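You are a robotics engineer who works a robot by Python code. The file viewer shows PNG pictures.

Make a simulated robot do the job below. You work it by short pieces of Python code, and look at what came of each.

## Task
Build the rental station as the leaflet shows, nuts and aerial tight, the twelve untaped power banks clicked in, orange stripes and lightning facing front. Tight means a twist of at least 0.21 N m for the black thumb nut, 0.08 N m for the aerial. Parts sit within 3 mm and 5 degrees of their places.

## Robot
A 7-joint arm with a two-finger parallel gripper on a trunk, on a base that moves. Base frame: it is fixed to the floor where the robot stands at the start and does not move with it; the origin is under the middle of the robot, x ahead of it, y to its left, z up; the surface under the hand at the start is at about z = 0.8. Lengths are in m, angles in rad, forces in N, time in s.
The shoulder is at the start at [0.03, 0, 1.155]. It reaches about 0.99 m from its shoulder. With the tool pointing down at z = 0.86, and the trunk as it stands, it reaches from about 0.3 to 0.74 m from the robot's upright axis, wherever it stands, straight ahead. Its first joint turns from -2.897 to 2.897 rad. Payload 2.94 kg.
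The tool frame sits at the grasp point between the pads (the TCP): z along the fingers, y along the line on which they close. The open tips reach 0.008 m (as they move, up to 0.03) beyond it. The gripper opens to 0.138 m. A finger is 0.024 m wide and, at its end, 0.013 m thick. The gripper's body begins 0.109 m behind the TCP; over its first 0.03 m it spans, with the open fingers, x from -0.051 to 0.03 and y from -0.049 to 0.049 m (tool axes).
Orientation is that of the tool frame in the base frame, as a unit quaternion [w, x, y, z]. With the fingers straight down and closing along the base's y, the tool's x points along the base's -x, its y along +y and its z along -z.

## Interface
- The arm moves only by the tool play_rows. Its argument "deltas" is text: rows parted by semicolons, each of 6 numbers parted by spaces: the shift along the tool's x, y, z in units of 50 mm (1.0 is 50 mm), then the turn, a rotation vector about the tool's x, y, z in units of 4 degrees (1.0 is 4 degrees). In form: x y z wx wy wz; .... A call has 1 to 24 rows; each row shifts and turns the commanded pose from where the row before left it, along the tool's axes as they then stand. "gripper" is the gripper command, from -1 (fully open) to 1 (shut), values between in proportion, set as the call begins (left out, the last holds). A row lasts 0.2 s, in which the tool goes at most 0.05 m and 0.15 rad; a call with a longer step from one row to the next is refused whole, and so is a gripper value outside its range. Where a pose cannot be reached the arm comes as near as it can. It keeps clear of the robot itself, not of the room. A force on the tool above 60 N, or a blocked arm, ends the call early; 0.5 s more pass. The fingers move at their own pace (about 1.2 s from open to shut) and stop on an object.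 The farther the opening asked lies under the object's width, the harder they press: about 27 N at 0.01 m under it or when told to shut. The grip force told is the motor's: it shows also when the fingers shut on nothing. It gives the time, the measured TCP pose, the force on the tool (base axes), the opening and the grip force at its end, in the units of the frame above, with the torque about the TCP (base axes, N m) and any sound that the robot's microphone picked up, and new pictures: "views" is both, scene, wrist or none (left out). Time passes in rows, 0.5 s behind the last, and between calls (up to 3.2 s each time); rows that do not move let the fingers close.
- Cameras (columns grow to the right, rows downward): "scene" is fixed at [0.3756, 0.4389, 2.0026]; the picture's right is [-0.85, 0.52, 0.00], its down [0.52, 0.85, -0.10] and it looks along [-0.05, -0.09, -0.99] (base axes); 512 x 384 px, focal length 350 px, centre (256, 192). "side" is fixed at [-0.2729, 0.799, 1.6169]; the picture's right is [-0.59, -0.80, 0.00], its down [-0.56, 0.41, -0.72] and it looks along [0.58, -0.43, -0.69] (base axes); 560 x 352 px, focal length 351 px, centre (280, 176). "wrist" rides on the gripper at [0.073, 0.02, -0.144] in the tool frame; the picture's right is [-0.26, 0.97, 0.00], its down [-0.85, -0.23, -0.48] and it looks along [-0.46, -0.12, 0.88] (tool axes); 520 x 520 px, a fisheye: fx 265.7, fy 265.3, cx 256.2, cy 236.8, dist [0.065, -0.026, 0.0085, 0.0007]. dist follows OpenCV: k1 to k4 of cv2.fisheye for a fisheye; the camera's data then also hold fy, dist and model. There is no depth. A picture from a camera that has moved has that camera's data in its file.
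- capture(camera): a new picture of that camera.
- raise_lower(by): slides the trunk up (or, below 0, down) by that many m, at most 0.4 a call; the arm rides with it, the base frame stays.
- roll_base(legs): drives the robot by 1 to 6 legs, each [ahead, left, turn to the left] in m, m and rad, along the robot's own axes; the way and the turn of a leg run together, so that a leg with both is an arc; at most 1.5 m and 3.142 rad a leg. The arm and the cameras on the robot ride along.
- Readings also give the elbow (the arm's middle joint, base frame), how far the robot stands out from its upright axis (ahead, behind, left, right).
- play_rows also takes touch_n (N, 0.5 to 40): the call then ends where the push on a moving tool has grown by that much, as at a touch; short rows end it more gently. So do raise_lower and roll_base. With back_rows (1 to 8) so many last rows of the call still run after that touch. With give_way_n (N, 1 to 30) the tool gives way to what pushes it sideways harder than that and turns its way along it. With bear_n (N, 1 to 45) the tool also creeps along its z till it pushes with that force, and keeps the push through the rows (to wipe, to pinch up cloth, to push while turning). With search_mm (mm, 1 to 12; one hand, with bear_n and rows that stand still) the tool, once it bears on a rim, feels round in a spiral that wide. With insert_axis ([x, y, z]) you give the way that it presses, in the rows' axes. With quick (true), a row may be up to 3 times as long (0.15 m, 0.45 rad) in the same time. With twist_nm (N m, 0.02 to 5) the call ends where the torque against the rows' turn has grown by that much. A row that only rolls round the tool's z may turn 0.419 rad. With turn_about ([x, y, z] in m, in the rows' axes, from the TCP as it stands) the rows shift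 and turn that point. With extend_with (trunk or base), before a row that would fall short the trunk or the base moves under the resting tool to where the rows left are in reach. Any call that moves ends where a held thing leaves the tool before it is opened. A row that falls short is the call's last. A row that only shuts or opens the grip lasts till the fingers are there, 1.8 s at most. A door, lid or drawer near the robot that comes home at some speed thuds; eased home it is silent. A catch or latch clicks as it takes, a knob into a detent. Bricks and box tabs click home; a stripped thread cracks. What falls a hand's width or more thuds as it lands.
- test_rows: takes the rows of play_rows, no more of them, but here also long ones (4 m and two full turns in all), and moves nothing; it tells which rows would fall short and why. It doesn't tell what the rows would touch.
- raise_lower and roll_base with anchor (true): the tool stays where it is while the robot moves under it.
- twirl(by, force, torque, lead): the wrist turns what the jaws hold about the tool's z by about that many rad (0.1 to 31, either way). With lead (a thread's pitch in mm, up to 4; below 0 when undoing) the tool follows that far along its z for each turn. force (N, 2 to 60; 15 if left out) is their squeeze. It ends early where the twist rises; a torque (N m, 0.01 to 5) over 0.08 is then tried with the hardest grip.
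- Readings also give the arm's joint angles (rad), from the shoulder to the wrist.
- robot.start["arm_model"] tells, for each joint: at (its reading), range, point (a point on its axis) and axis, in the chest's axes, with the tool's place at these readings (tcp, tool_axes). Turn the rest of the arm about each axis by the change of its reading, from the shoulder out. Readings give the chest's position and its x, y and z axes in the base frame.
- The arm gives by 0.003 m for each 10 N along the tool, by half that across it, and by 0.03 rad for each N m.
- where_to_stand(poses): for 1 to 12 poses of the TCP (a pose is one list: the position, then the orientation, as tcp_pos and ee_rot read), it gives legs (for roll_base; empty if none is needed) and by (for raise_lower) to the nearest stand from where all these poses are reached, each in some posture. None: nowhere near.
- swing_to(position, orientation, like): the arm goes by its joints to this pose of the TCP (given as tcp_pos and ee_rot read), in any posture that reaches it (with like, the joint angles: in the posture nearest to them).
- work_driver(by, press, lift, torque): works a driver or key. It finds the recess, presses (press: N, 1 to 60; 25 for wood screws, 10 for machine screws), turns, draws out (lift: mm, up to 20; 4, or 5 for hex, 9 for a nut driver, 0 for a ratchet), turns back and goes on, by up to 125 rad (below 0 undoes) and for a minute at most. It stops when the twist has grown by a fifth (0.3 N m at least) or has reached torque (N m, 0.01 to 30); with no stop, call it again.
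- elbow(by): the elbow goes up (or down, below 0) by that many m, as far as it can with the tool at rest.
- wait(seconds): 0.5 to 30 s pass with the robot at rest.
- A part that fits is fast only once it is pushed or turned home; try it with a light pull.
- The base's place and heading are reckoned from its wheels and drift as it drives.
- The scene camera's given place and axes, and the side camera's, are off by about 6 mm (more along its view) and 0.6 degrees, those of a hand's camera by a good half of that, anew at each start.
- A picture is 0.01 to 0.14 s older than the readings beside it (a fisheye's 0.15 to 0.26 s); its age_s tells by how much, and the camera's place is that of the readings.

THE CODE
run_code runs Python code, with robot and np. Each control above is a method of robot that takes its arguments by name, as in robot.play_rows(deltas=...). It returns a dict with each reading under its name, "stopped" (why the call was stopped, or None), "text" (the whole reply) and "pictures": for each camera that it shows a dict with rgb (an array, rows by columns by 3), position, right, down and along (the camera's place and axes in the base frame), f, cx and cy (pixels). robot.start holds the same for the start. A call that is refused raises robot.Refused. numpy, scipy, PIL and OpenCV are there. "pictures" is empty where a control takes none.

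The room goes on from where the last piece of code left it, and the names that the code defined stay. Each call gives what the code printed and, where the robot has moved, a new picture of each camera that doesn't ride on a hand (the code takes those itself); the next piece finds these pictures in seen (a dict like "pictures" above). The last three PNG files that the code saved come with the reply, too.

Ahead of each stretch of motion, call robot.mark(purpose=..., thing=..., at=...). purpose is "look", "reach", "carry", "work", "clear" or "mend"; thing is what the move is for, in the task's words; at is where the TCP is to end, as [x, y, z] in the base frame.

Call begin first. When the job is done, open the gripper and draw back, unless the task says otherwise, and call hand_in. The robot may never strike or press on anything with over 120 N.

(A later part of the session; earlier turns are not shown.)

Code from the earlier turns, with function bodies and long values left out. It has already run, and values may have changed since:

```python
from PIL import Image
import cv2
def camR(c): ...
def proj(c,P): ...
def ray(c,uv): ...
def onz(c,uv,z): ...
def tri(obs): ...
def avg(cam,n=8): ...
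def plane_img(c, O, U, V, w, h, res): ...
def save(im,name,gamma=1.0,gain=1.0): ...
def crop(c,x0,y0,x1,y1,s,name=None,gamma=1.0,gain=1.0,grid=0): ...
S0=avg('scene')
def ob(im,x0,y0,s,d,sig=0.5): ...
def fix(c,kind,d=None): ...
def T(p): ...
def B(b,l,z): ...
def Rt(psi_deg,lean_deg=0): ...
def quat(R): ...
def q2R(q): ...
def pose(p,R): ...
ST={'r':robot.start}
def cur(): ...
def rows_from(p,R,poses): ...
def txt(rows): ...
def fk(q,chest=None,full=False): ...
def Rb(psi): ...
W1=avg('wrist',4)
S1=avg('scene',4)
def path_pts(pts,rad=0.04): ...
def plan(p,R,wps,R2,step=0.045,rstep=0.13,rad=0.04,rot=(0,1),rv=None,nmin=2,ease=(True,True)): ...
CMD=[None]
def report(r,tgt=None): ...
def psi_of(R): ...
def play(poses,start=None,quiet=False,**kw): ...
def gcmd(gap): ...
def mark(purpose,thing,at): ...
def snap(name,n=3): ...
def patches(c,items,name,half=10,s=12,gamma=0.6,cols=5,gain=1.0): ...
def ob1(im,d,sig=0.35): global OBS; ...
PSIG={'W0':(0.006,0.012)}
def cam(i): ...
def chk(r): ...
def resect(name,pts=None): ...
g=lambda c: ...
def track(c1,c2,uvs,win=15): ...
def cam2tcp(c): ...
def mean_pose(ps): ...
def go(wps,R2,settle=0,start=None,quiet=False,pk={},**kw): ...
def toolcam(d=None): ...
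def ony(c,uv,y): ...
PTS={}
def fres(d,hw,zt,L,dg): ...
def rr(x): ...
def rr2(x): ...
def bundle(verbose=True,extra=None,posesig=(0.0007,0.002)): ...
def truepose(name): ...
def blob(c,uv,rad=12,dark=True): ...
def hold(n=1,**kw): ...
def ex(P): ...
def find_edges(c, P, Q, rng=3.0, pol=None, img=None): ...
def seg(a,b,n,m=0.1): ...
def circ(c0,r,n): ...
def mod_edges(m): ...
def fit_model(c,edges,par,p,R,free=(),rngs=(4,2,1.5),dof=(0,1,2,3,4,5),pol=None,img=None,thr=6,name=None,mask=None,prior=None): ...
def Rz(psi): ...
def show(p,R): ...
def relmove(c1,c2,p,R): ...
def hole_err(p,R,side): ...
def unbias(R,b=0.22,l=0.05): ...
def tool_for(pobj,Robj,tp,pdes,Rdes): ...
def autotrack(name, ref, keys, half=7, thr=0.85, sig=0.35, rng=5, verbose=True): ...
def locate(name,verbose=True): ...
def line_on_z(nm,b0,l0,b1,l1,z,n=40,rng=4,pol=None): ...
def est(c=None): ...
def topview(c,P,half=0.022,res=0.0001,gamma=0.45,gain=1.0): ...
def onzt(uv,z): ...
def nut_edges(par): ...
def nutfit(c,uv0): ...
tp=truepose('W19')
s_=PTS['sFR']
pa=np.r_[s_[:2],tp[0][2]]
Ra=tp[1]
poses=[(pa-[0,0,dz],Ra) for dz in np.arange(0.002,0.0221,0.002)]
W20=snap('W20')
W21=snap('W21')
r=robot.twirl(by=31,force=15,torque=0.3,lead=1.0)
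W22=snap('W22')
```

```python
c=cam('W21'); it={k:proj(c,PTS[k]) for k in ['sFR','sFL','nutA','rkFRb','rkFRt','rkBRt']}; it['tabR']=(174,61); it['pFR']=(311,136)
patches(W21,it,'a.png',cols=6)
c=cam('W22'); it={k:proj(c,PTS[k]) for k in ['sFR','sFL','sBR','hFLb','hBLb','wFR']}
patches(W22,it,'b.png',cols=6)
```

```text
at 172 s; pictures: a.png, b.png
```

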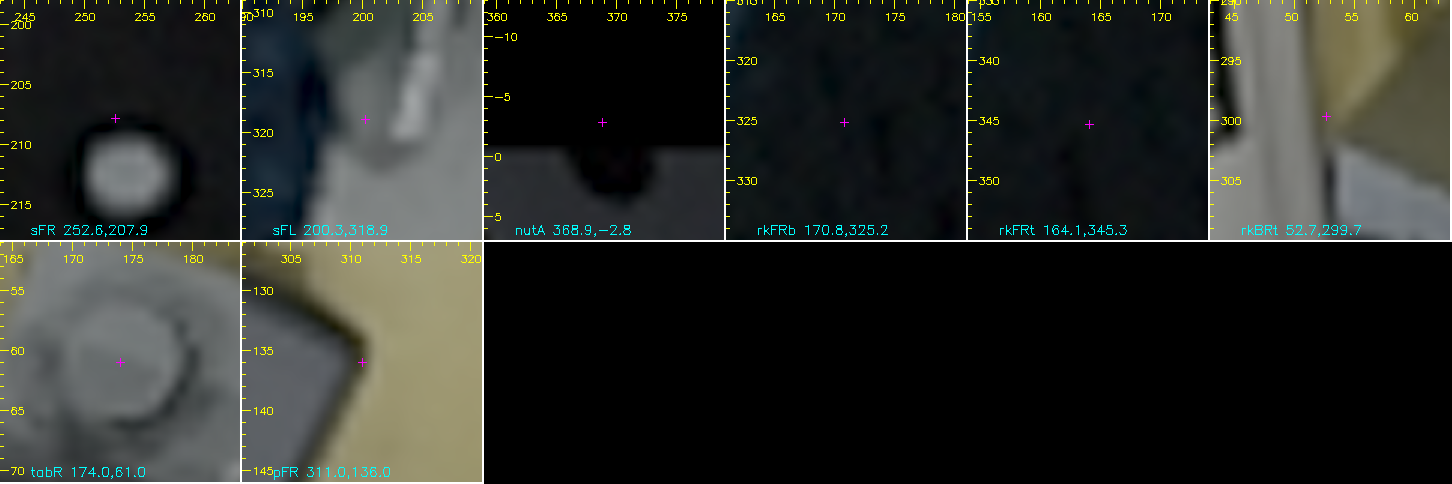

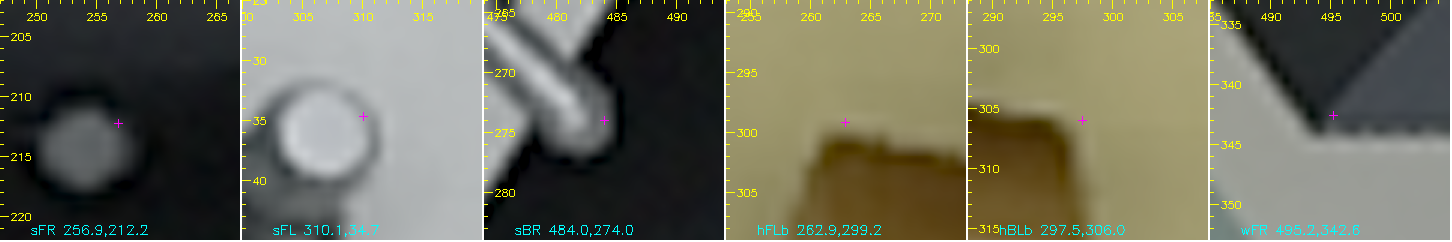

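```python
ob1('W21',dict(sFR=(253.7,212.4),sFL=(201.5,320.0),nutA=(369.8,0.3),rkBRt=(53.6,301.6)),0.5)
ob1('W22',dict(sFR=(254.0,214.3),sFL=(306.9,36.1),sBR=(482.1,274.8),hFLb=(261.0,300.3),hBLb=(296.0,305.9),wFR=(493.6,344.2)),0.4)
PSIG['W21']=(0.0012,0.003); PSIG['W22']=(0.0012,0.003)
bundle(['sFL','sBL','sFR','sBR','nutA','nutC'],extra=ex)
def fit_cyl(c,P,r=0.01325,h=0.0137,name=None,mask=None,rngs=(6,3,2)):
    # P: centre of the top face; fits x,y
    def edges(par):
        t=np.linspace(0,2*np.pi,60,endpoint=False); v=c['position'][:2]-P[:2]; a0=np.arctan2(v[1],v[0])
        near=np.cos(t-a0)>r/np.linalg.norm(v); keep=np.abs(np.cos(t-a0))>0.12
        f=lambda t:np.stack([par[0]*np.cos(t),par[0]*np.sin(t),-h*near],1)
        return f(t)[keep],f(t+0.01)[keep]
    p,R,par,q=fit_model(c,edges,[r],P.copy(),np.eye(3),dof=(0,1),pol=1.0,rngs=rngs,name=name,mask=mask,thr=12)
    return p,q
for nm,k in (('W16','nutB'),('W17','nutB'),('W15','nutA'),('W19','nutA'),('W5','nutC'),('W4','nutC'),('W9','nutC')):
    p,q=fit_cyl(cam(nm),PTS[k]); print(nm,k,np.round(T(p-PTS[k])*1000,2),q)
CMD[0]=truepose('W22'); p0=CMD[0][0]
na=PTS['nutA']; hov=np.r_[na[:2],0.862]
mark('reach','second thumb nut',np.r_[na[:2],0.833])
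r=go([np.r_[p0[:2],0.965],np.r_[hov[:2],0.955],hov],Rt(0),settle=2,pk=dict(rad=[0.02,0.07],step=0.04,rot=(0.12,0.85)))
W23=snap('W23')
p,q=fit_cyl(cam('W23'),na,name='a.png'); print(np.round(T(p-na)*1000,2),q)
```

```text
wrist [ 1.6631  3.3481  8.0181 -5.9371 -1.7781  2.1478] [0.2511 0.7169 1.5181 1.3976 1.1938 1.225 ] cost 102.18010705113547 440
  W0 [ 1.66 -0.14 -0.96 -2.28 -0.05  0.07]
  W1 [-3.72  6.39  0.6   1.41 -7.2  17.96]
  W3 [ 0.41 -0.25 -0.34  0.2  -0.14 -2.29]
  W4 [-0.11 -0.05  0.    0.74 -0.29  0.08]
  W5 [-0.41 -0.5   0.21  1.49 -1.42  0.32]
  W7 [-0.07 -0.15 -0.13 -1.04  1.34 -0.29]
  W8 [-0.06  0.19 -0.17 -0.16  0.52 -0.56]
  W9 [0.14 0.62 0.32 0.13 0.09 0.49]
  W11 [ 0.17 -0.44  0.4  -0.5  -0.15  0.87]
  W12 [-0.23  0.01  0.6  -1.31 -0.33 -0.17]
  W13 [-0.43 -0.11  0.07 -0.54 -2.18 -0.89]
  W14 [ 0.12 -0.25 -0.11  0.22 -0.38  1.13]
  W15 [-0.78  0.18  0.08 -2.73 -0.81  6.85]
  W16 [ 0.69 -0.37 -0.42  1.35  1.6   0.59]
  W17 [-0.27  0.23  0.    0.25 -0.12 -0.34]
  W19 [ 0.43  0.47 -0.9  -0.57  1.08 -0.32]
  W21 [-0.26 -1.53 -1.15  0.17 -0.17 -0.86]
  W22 [ 1.09 -1.06  0.04 -0.38  1.77  0.31]
nutA [ 0.3714 -0.2277  0.8145] [0.6 0.6 1.8] [('D0', [0.1, -0.8])]
nutC [ 0.8086 -0.0705  0.8144] [0.9 1.1 1.8] []
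sBL [0.6206 0.0811 0.9045] [0.6 0.5 1.7] []
sBR [ 0.6199 -0.0305  0.9043] [0.6 0.4 1.7] []
sFL [0.3955 0.0824 0.9042] [0.5 0.4 1.7] [('W21', [0.0, 0.8])]
sFR [ 0.3949 -0.0292  0.9045] [0.5 0.4 1.7] []
W16 nutB [ 1.02 -0.31  0.  ] (56, 0.2)
W17 nutB [0.79 0.17 0.  ] (28, 0.4)
W15 nutA [0.63 0.17 0.  ] (48, 0.29)
W19 nutA [0.38 0.15 0.  ] (54, 0.36)
W5 nutC [ 0.65 -0.46  0.  ] (45, 0.22)
W4 nutC [ 0.44 -0.46  0.  ] (54, 0.19)
W9 nutC [ 1.76 -0.49  0.  ] (52, 0.33)
t=174.5 T=[ 0.3724 -0.2275  0.8624] psi=-0.27 tilt=[-0.04 -0.11] F=[ 0.1 -0.4  0.5] M=[-0.02  0.03 -0.03] gap=0.0400 gf=0.0 q7=-1.19 stop=None
   err mm [0.93 0.23 0.4 ] deg [-0.11  0.04 -0.27]
   mean force: [0.17, -0.06, -0.23] | joints allow a turn about the tool's z of: [4.887, -3.316]
[0.98 0.49 0.  ] (45, 0.26)
at 175 s; pictures: scene, side, a.png
```

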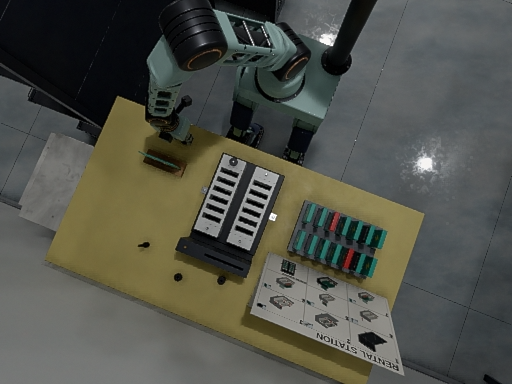

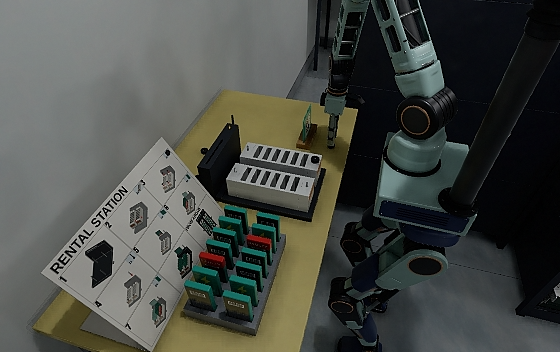

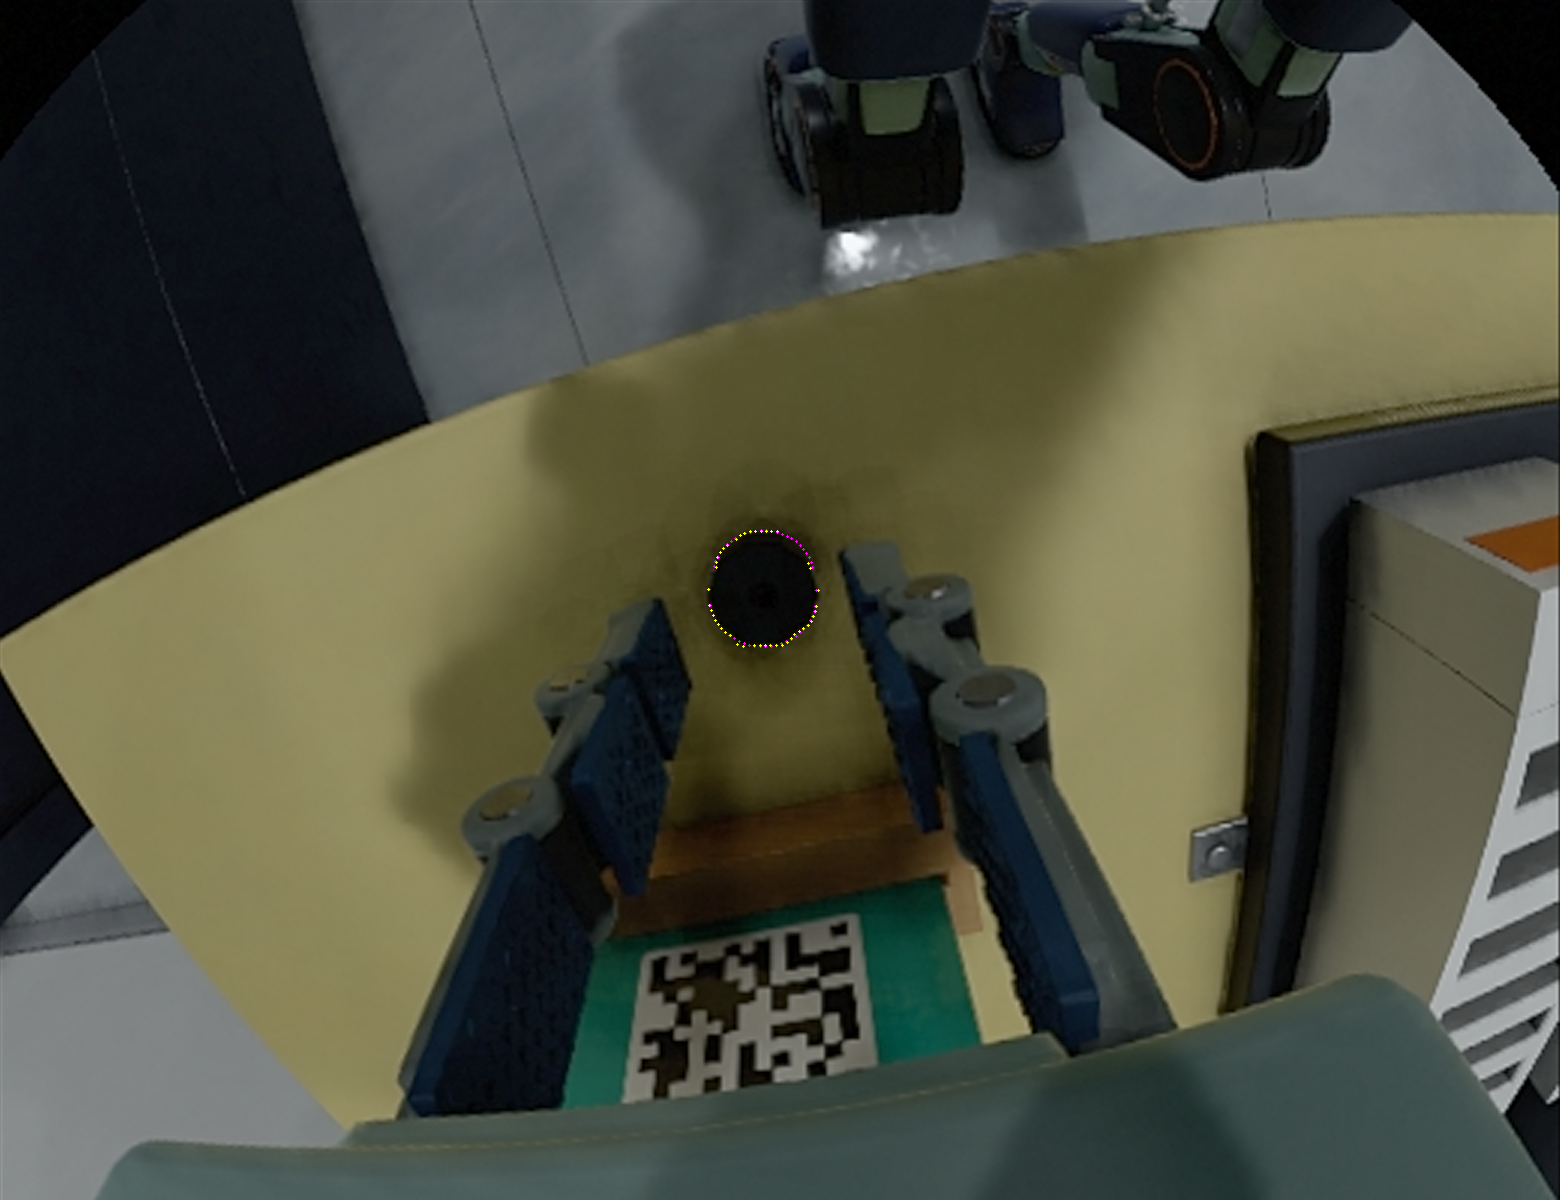

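```python
def pick_nut(name,P,thing,zg=0.8335):
    c=cam(name); p,q=fit_cyl(c,P); v=P[:2]-c['position'][:2]; p[:2]-=0.0006*v/np.linalg.norm(v)
    tp=truepose(name); gp=np.r_[p[:2],zg]; print('shift',np.round(T(gp-tp[0])*1000,2),q)
    mark('reach',thing,gp)
    r=go([gp+[0,0,0.012],gp],Rt(round(psi_of(tp[1]))),start=tp,pk=dict(rad=0.01,step=0.014),quiet=True)
    return hold(1,gripper=1.0)
r=pick_nut('W23',na,'second thumb nut')
if abs(r['finger_gap']-0.0265)<0.003:
    s_=PTS['sFL']; tgt=np.r_[s_[:2],0.944]; p0=CMD[0][0]
    mark('carry','second thumb nut',np.r_[s_[:2],0.928])
    r=go([np.r_[p0[:2],0.965],np.r_[tgt[:2],0.965],tgt],Rt(0),settle=2,pk=dict(rad=[0.07,0.02],step=0.04))
    W24=snap('W24')
    crop(W24,0,0,520,400,2.5,'a.png',0.7,grid=20)
    crop(W24,190,160,320,260,8,'b.png',0.45,grid=10)
    c=cam('W24'); it={k:proj(c,PTS[k]) for k in ['sFR','hFLb','hBLb','rkFRb','rkFRt','rkBRt','signTR','signTL','tabL','tabLf','tabLb']}
    patches(W24,it,'c.png',cols=6)
```

```text
shift [ -0.05  -0.05 -26.9 ] (45, 0.26)
t=176.5 T=[ 0.3713 -0.2267  0.8348] psi=0.10 tilt=[-0.25  0.33] F=[ 0.4 -0.3  0.4] M=[ 0.    0.04 -0.01] gap=0.0269 gf=26.7 q7=-1.24 stop=None
   err mm [-0.52  0.34  1.3 ] deg [0.33 0.25 0.1 ]
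   mean force: [0.2, 0.16, 0.0] | joints allow a turn about the tool's z of: [4.887, -3.316]
t=179.6 T=[0.3938 0.0815 0.9447] psi=0.20 tilt=[-0.22  0.43] F=[-0.6 -0.5 -0.3] M=[ 0.03 -0.05 -0.02] gap=0.0269 gf=26.9 q7=0.17 stop=None
   err mm [-1.75 -0.87  0.7 ] deg [0.44 0.22 0.2 ]
   mean force: [0.71, -0.02, -1.08] | joints allow a turn about the tool's z of: [2.967, -3.316]
at 180 s; pictures: scene, side, a.png, b.png, c.png
```

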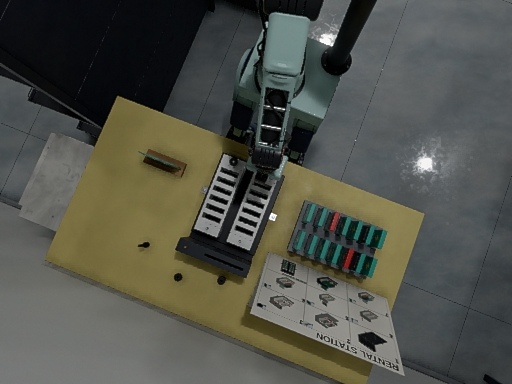

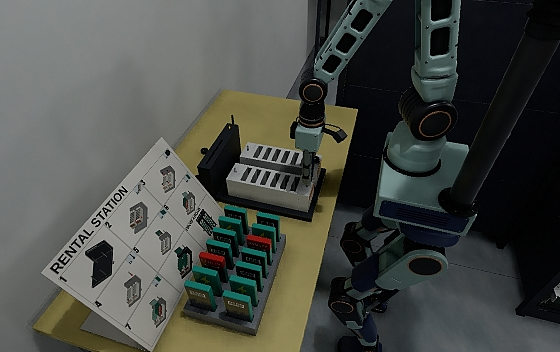

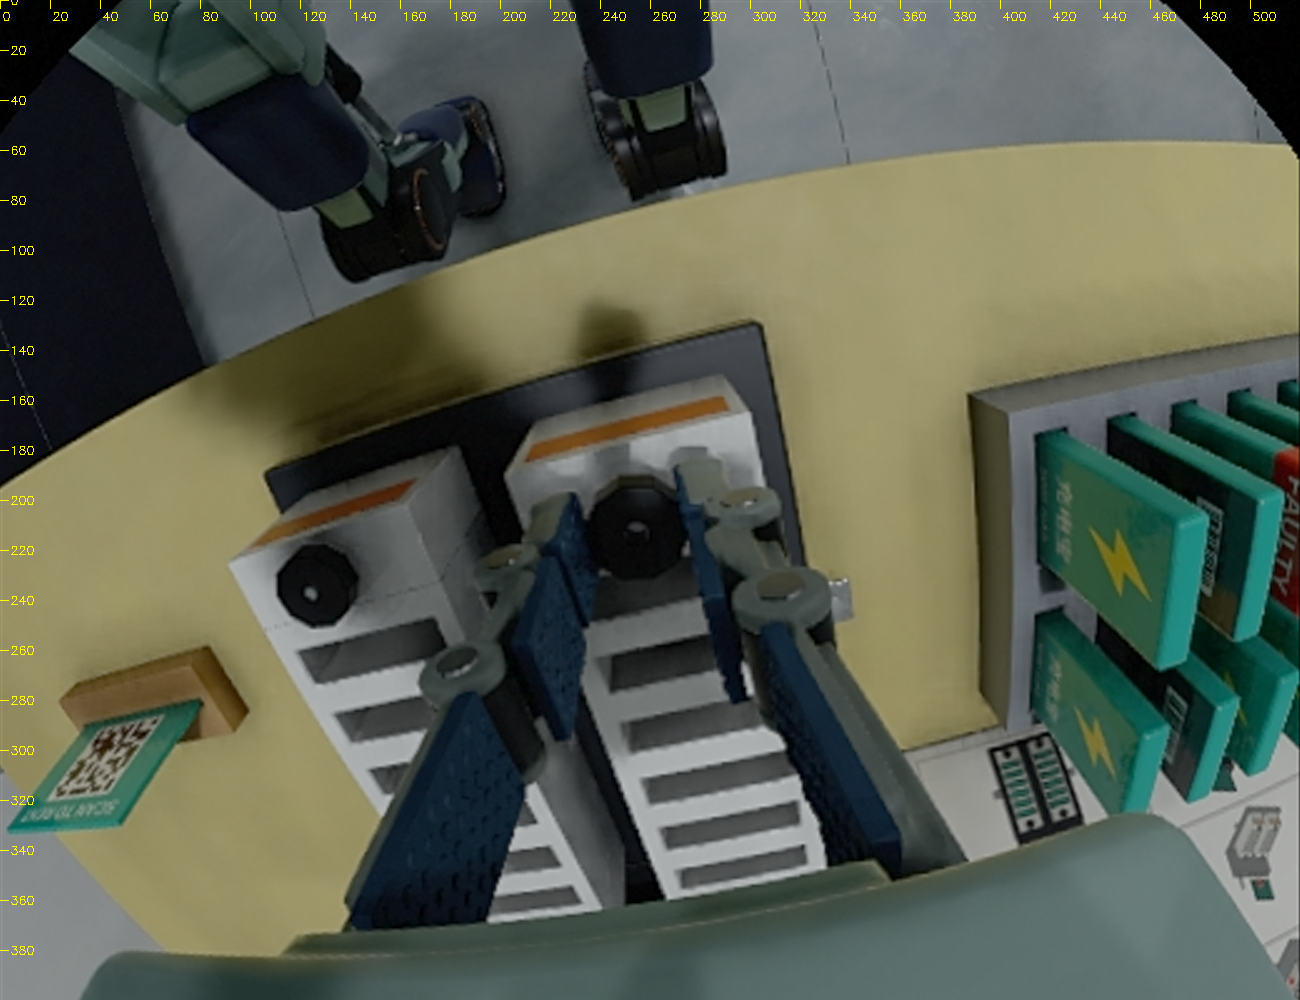

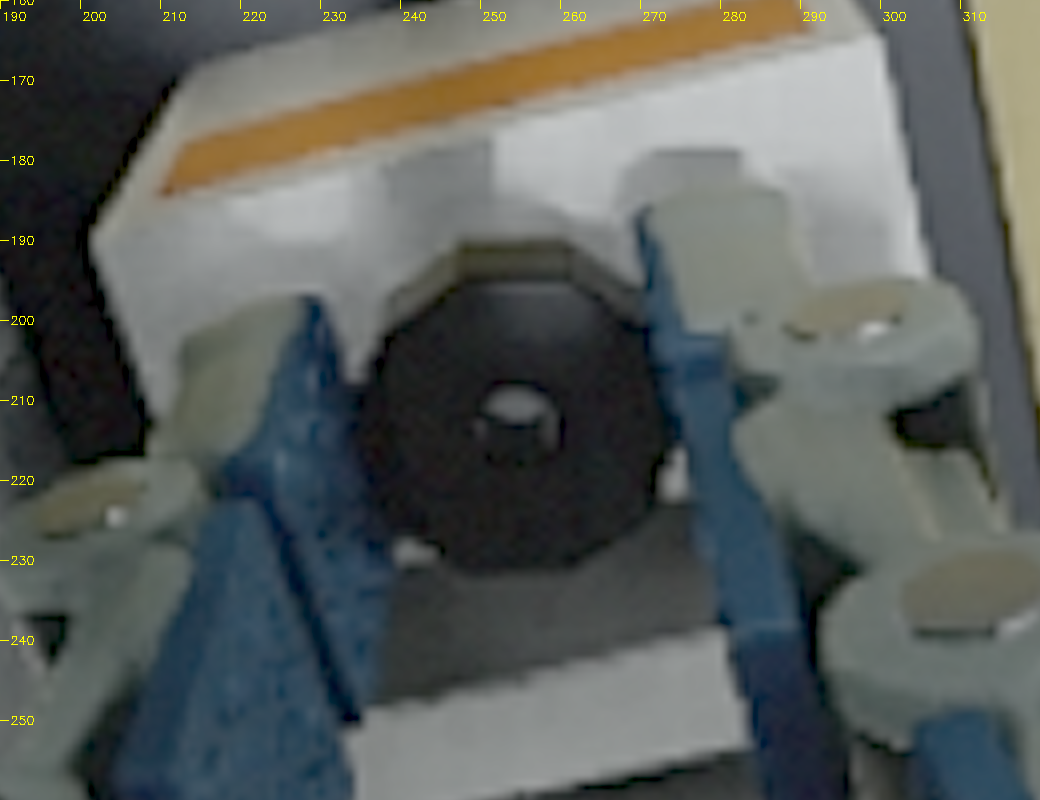

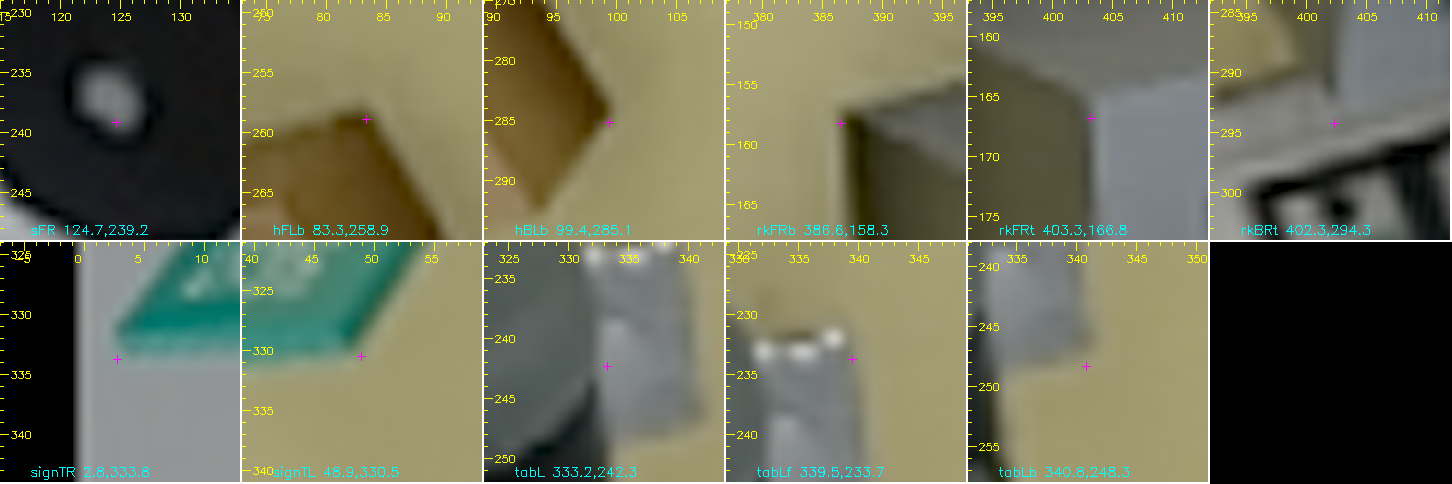

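```python
ob1('W24',dict(sFR=(124.1,237.4),hFLb=(83.4,258.0),hBLb=(99.6,284.3),rkFRb=(386.8,157.0),rkFRt=(403.3,165.0),signTR=(3.0,332.4),signTL=(48.6,329.4),tabLf=(339.2,231.6),tabLb=(341.2,247.0)),0.35)
bundle(['sFL','sBL','sFR','sBR'],extra=ex,posesig=(0.0009,0.002))
tc=toolcam()
def set_nut(name,stud,uv,zt,thing,zend=0.922):
    tp=truepose(name); n_t=onzt(uv,zt); print('nut in tool',np.round(n_t*1000,2),'stud in tool',np.round(tp[1].T@(PTS[stud]-tp[0])*1000,2),'tilt',np.degrees(T(tp[1][:,2])[:2]))
    Ra=Rt(psi_of(tp[1])); nb_=n_t+[0,0,0.0137]
    pa=np.r_[(PTS[stud]-Ra@nb_)[:2],tp[0][2]]
    poses=[(np.r_[pa[:2],z],Ra) for z in np.arange(pa[2]-0.001,zend,-0.002)]
    mark('carry',thing,np.r_[pa[:2],0.928])
    return play(poses,start=tp,touch_n=3)
r=set_nut('W24','sFL',(254.5,213.4),0.0205,'second thumb nut')
W25=snap('W25'); crop(W25,190,160,320,260,8,'a.png',0.45,grid=10)
```

```text
wrist [ 1.6496  3.3512  8.068  -5.9188 -1.6795  1.7516] [0.2564 0.7176 1.5138 1.4095 1.2346 1.2911] cost 103.73757682859441 458
  W0 [ 1.45 -0.21 -1.02 -2.23  0.05  0.05]
  W1 [-3.88  6.25  0.46  1.56 -7.08 17.98]
  W3 [ 0.42 -0.41 -0.42  0.18 -0.04 -2.29]
  W4 [-0.15 -0.06  0.09  0.69 -0.15  0.04]
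  W5 [-0.46 -0.58  0.31  1.24 -1.2   0.25]
  W7 [-0.08 -0.29 -0.27 -0.93  1.53 -0.28]
  W8 [-0.06  0.03 -0.27  0.11  0.57 -0.69]
  W9 [0.09 0.74 0.44 0.35 0.15 0.42]
  W11 [ 0.17 -0.62  0.36 -0.52  0.02  0.87]
  W12 [-0.32 -0.08  0.62 -1.06 -0.07 -0.07]
  W13 [-0.55 -0.23  0.05 -0.41 -1.82 -0.79]
  W14 [ 0.19 -0.4  -0.17  0.21 -0.33  1.01]
  W15 [-0.81  0.08 -0.02 -2.55 -0.5   6.83]
  W16 [ 0.82 -0.46 -0.47  1.19  1.21  0.57]
  W17 [-0.3   0.21 -0.03  0.37  0.04 -0.32]
  W19 [ 0.42  0.4  -0.98 -0.33  1.13 -0.46]
  W21 [-0.15 -1.51 -1.13  0.14 -0.05 -0.88]
  W22 [ 0.94 -1.08 -0.01 -0.31  1.88  0.2 ]
  W24 [ 0.49  1.04  0.19 -1.01 -1.46  0.04]
sBL [0.6204 0.0812 0.9045] [0.6 0.5 1.7] []
sBR [ 0.6198 -0.0304  0.9043] [0.6 0.5 1.7] []
sFL [0.3953 0.0824 0.9042] [0.5 0.4 1.7] [('W21', [0.0, 0.8])]
sFR [ 0.3947 -0.0292  0.9044] [0.5 0.4 1.7] []
nut in tool [-1.    0.15 20.5 ] stud in tool [-1.18  0.68 40.49] tilt [-0.1926  0.3198]
t=182.1 T=[0.3935 0.0827 0.9289] psi=0.24 tilt=[-0.04 -0.11] F=[-0.5  0.4  0.5] M=[0.03 0.   0.01] gap=0.0265 gf=27.2 q7=0.18 stop=stopped in row 10: the force on the tool changed by as much as was asked; the commanded pose now lies on the row's line, as far along as the tool got
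   err mm [-0.8   0.46  5.23] deg [-0.11  0.04 -0.02]
   joints allow a turn about the tool's z of: [3.84, -4.363] | stopped in row 10: the force on the tool changed by as much as was asked; the commanded pose now lies on the row's line, as far along as the tool got
at 182 s; pictures: scene, side, a.png
```

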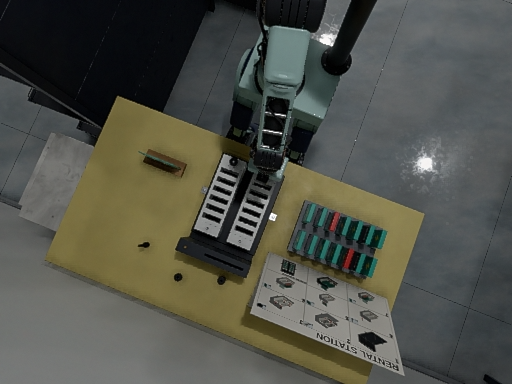

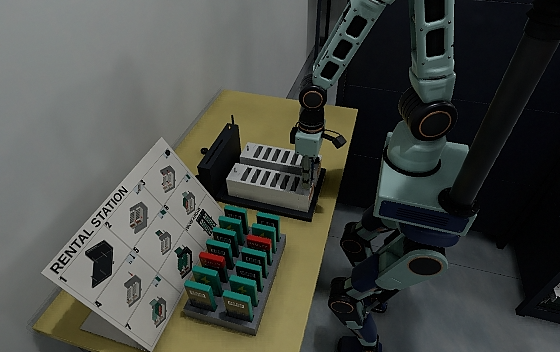

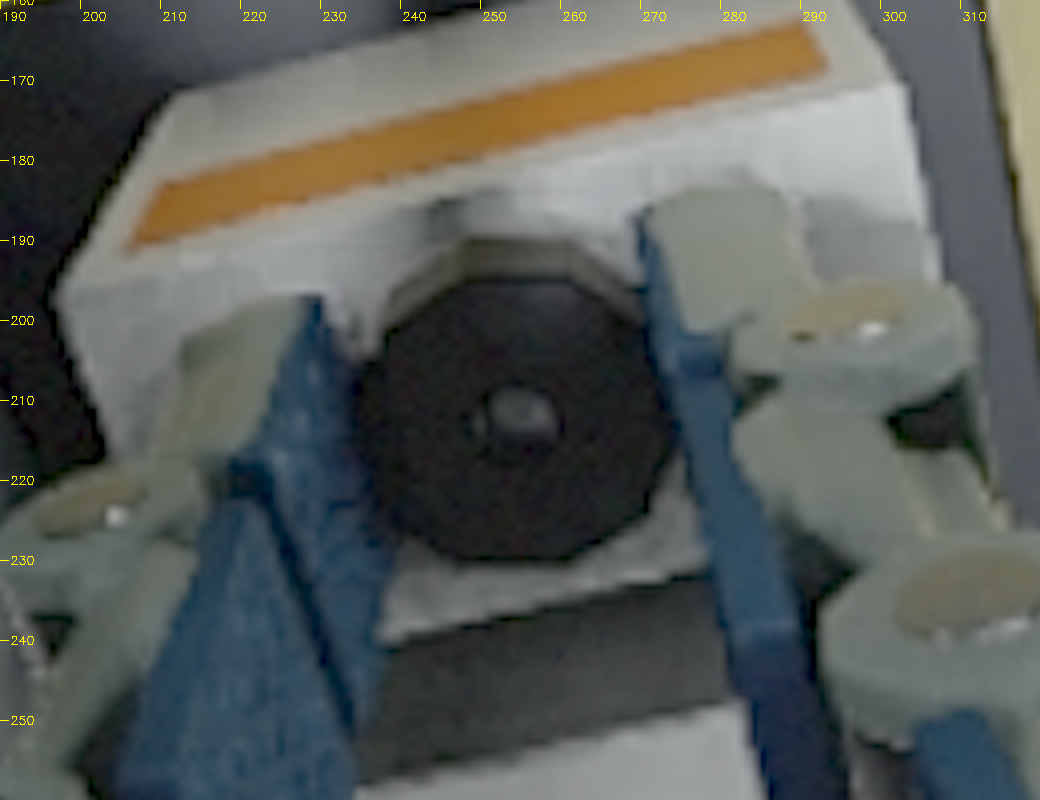

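```python
def tighten(thing,torque=0.3,lead=1.0,n=3,force=15):
    mark('work',thing,cur()[0]-[0,0,0.005]); tot=0
    for i in range(n):
        r=robot.twirl(by=31,force=force,torque=torque,lead=lead); ST['r']=r; report(r); tot+=r.get('fingers rolled',0)
        if r['stopped']: break
    print('total',tot); return r
r=tighten('second thumb nut',n=2)
W26=snap('W26'); crop(W26,0,0,520,400,2.5,'a.png',0.6,grid=20); crop(W26,190,160,320,260,8,'b.png',0.45,grid=10)
```

```text
t=250.0 T=[0.3957 0.083  0.9235] psi=158.64 tilt=[0.16 0.04] F=[ 0.3 -0.1  0.5] M=[-0.   -0.02 -0.01] gap=0.0398 gf=0.1 q7=3.02 stop=None
   mean force: [-0.16, 0.13, -0.4] | fingers rolled: 22.34 | strokes: 8
t=278.6 T=[0.3957 0.0825 0.9237] psi=-154.01 tilt=[-0.1   0.13] F=[-0.3  0.9 -0.1] M=[ 0.02  0.02 -0.01] gap=0.0398 gf=0.0 q7=2.40 stop=the twist at the wrist rose to the torque asked for
   mean force: [-0.1, 0.11, 0.22] | fingers rolled: 2.583 | strokes: 4 | stopped: the twist at the wrist rose to the torque asked for
total 24.923000000000002
at 279 s; pictures: scene, side, a.png, b.png
```

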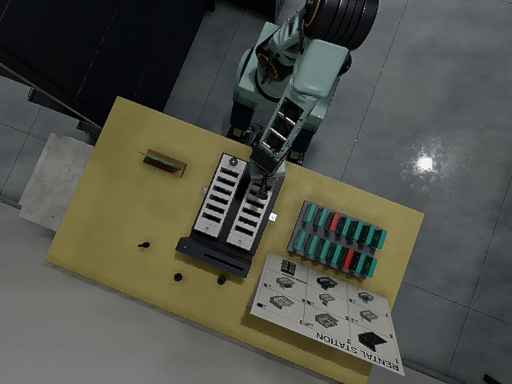

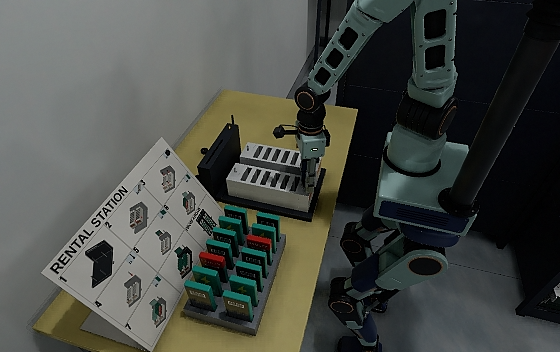

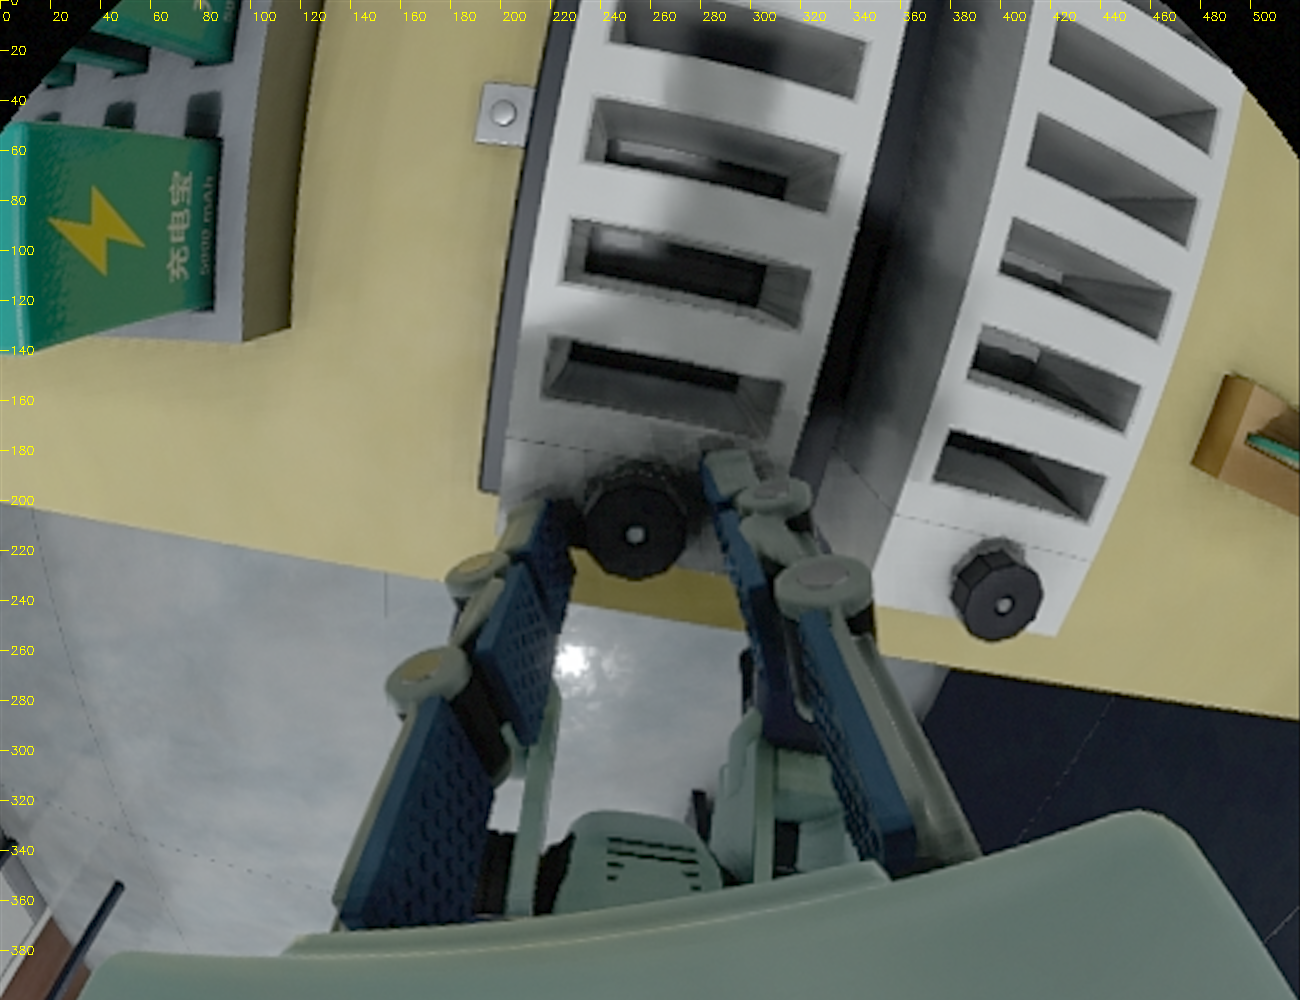

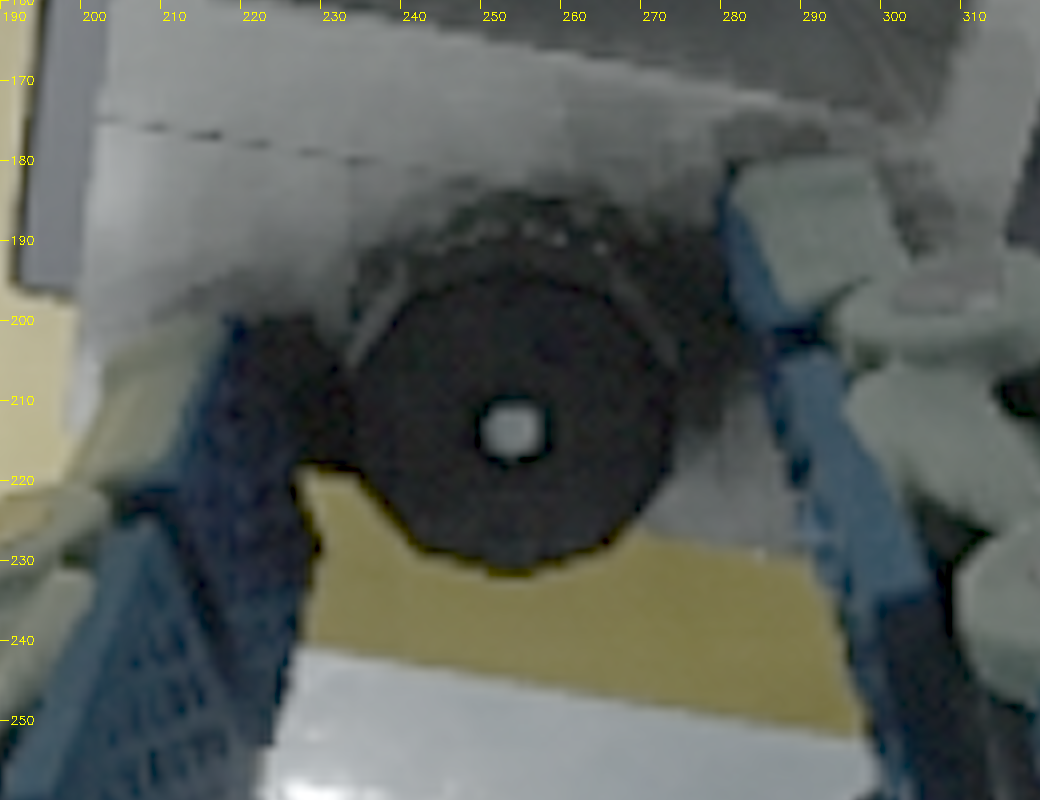

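```python
ob1('W26',dict(sFL=(254.0,213.8),sFR=(401.5,241.8),tabL=(201.6,44.8),rkFRb=(116.2,130.7),rkFRt=(97.4,136.6),hFLb=(476.4,184.8),hBLb=(490.0,149.6)),0.5); PSIG['W26']=(0.0012,0.003)
bundle(['sFL','sFR','tabL','rkFRb','rkFRt','hFLb','hBLb'],extra=ex,posesig=(0.0009,0.002))
def draw_tool(c,tp,o,x0,y0,S):
    for pt,col in [((0,0,0),(255,0,0)),((0.073,0.02,-0.144),(0,255,0)),((0,0,-0.109),(255,255,0))]:
        q=proj(c,tp[0]+tp[1]@np.array(pt)); cv2.circle(o,(int((q[0]-x0)*S),int((q[1]-y0)*S)),4,col,-1)
    return o
a=draw_tool(cam('S0'),(np.array(robot.start['tcp_pos']),q2R(robot.start['ee_rot'])),crop(S0,270,70,390,190,7,gamma=0.6,grid=10).copy(),270,70,7)
s1=fix(S1,'scene'); b=draw_tool(s1,W1['tcp'],crop(S1,350,60,490,180,7,gamma=0.6,grid=10).copy(),350,60,7)
Image.fromarray(np.hstack([a,b])).save('a.png')
D5=avg('side',3); d5=fix(D5,'side')
Image.fromarray(draw_tool(d5,cur(),crop(D5,255,80,355,200,9,gamma=0.55,grid=10).copy(),255,80,9)).save('b.png')
p0,R0=np.array(robot.start['tcp_pos']),q2R(robot.start['ee_rot'])
for uv in [(364,104),(371,104),(305,131),(296,127),(304,139)]:
    print(uv,[np.round(R0.T@(onz(cam('S0'),uv,z)-p0),3) for z in (1.33,1.37)])
```

```text
wrist [ 1.607   3.2392  7.3459 -6.6491 -1.4066  1.7028] [0.2358 0.7108 1.5053 1.2934 1.1257 1.2636] cost 108.23484514328288 472
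  W0 [ 1.05 -0.19 -0.91 -1.79  0.2   0.01]
  W1 [-3.99  6.03  0.53  1.79 -7.16 17.87]
  W3 [ 0.41 -0.53 -0.48  0.27 -0.05 -2.41]
  W4 [-0.12 -0.02  0.08  0.89 -0.34 -0.04]
  W5 [-0.46 -0.53  0.31  1.31 -1.27  0.1 ]
  W7 [-0.12 -0.37 -0.28 -0.79  1.51 -0.37]
  W8 [-0.18 -0.03 -0.35 -0.03  0.83 -0.64]
  W9 [0.13 0.75 0.47 0.38 0.03 0.43]
  W11 [ 0.17 -0.7   0.32 -0.46  0.    0.75]
  W12 [-0.33 -0.14  0.6  -0.99 -0.07 -0.13]
  W13 [-0.55 -0.28  0.03 -0.35 -1.82 -0.85]
  W14 [ 0.18 -0.46 -0.19  0.27 -0.35  0.94]
  W15 [-0.8   0.03 -0.05 -2.53 -0.46  6.68]
  W16 [ 0.81 -0.47 -0.47  1.23  1.2   0.6 ]
  W17 [-0.28  0.22  0.02  0.39  0.05 -0.31]
  W19 [ 0.45  0.34 -0.93 -0.23  0.99 -0.46]
  W21 [ 0.1  -1.09 -0.98 -0.09  0.14 -1.1 ]
  W22 [ 0.61 -0.92  0.11 -0.03  1.98  0.12]
  W24 [ 0.42  0.99  0.26 -0.91 -1.44  0.02]
  W26 [ 0.19 -1.29 -1.1  -0.74  0.25  1.69]
hBLb [ 0.4941 -0.1905  0.8   ] [0.7 0.5 1.8] []
hFLb [ 0.4455 -0.1902  0.7996] [0.6 0.5 1.8] []
rkFRb [0.4164 0.2315 0.8001] [0.7 0.7 1.8] []
rkFRt [0.4165 0.2318 0.8386] [0.7 0.7 1.8] []
sFL [0.3949 0.0824 0.9049] [0.5 0.4 1.7] [('W21', [0.1, 0.8])]
sFR [ 0.3944 -0.0291  0.9051] [0.4 0.4 1.7] []
tabL [0.5077 0.1528 0.8019] [0.6 0.7 2.3] []
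(364, 104) [array([ 0.084,  0.019, -0.148]), array([ 0.066,  0.025, -0.188])]
(371, 104) [array([ 0.096,  0.027, -0.148]), array([ 0.077,  0.032, -0.188])]
(305, 131) [array([-0.044,  0.004, -0.148]), array([-0.054,  0.011, -0.188])]
(296, 127) [array([-0.054, -0.012, -0.148]), array([-0.064, -0.004, -0.188])]
(304, 139) [array([-0.054,  0.016, -0.148]), array([-0.064,  0.022, -0.188])]
at 279 s; pictures: a.png, b.png
```

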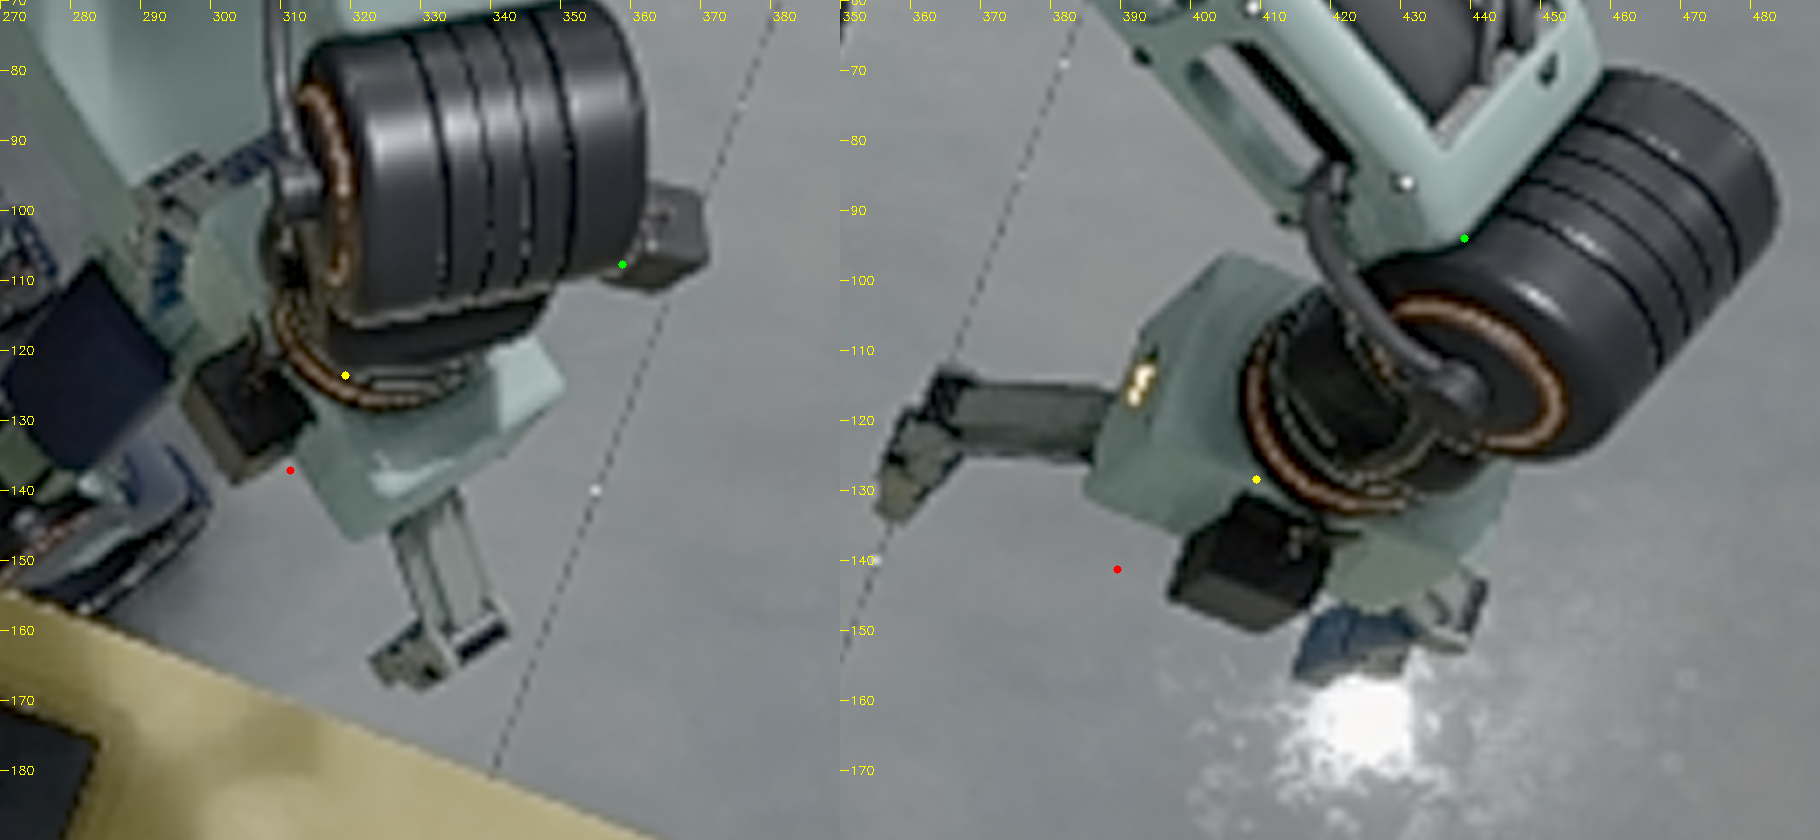

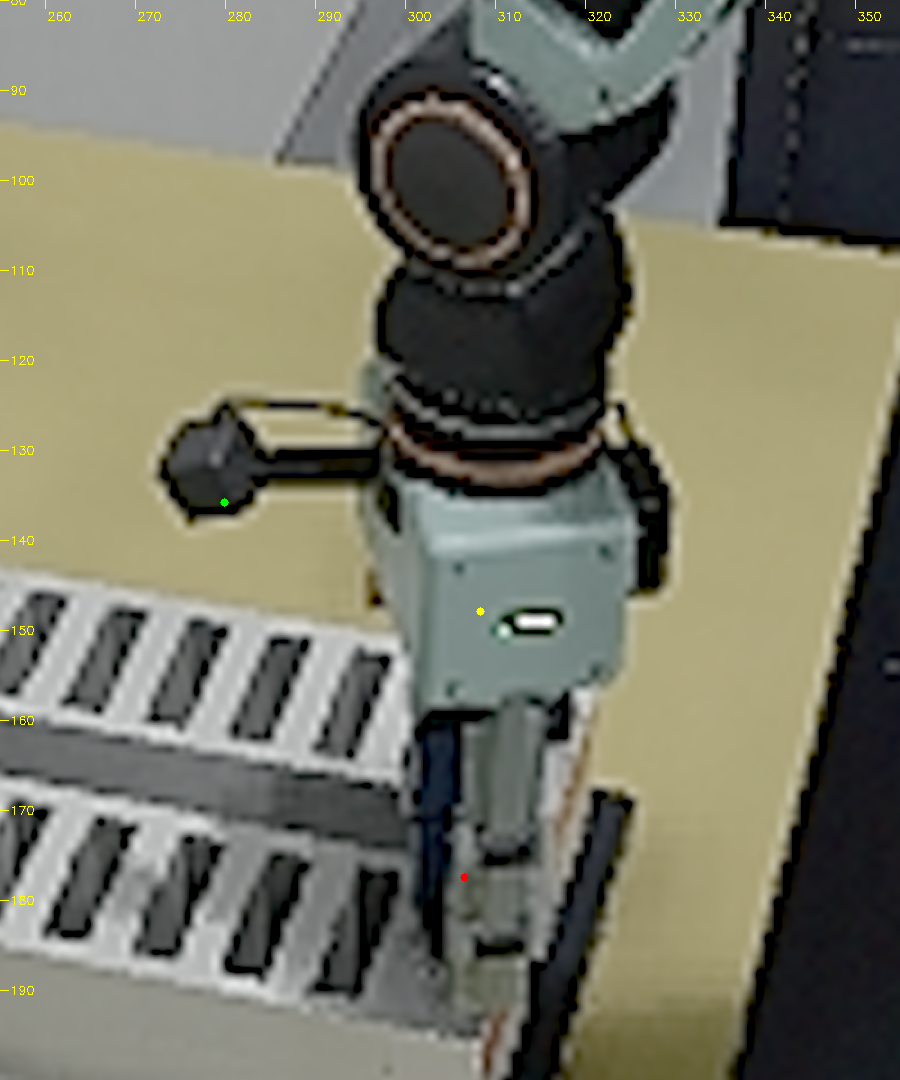

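```python
CMD[0]=truepose('W26'); p0=CMD[0][0]
nc=PTS['nutC']; hov=np.r_[nc[:2],0.862]
wps=[np.r_[p0[:2],0.99],B(0.60,0.01,1.01),np.r_[hov[:2],1.01],hov]
pk=dict(rad=[0.045,0.1,0.06],step=0.045,rot=(0.06,0.75))
poses=plan(*CMD[0],wps,Rt(0),**pk); print(len(poses))
print(robot.test_rows(deltas=txt(rows_from(*CMD[0],poses[::-2][::-1])))['text'])
mark('reach','third thumb nut',np.r_[nc[:2],0.833])
r=go(wps,Rt(0),settle=2,pk=pk)
W27=snap('W27')
p,q=fit_cyl(cam('W27'),nc,name='a.png'); print(np.round(T(p-nc)*1000,2),q)
```

```text
27
every row is in reach
t=284.9 T=[ 0.8081 -0.069   0.8613] psi=0.10 tilt=[ 0.07 -0.14] F=[-0.4  0.2 -0.8] M=[-0.01  0.02  0.  ] gap=0.0404 gf=0.0 q7=-0.24 stop=None
   err mm [-0.15  1.25 -0.7 ] deg [-0.15 -0.07  0.1 ]
   mean force: [-0.11, 0.26, 0.0] | joints allow a turn about the tool's z of: [3.491, -2.967]
[ 2.97 -0.42  0.  ] (43, 0.18)
at 285 s; pictures: scene, side, a.png
```

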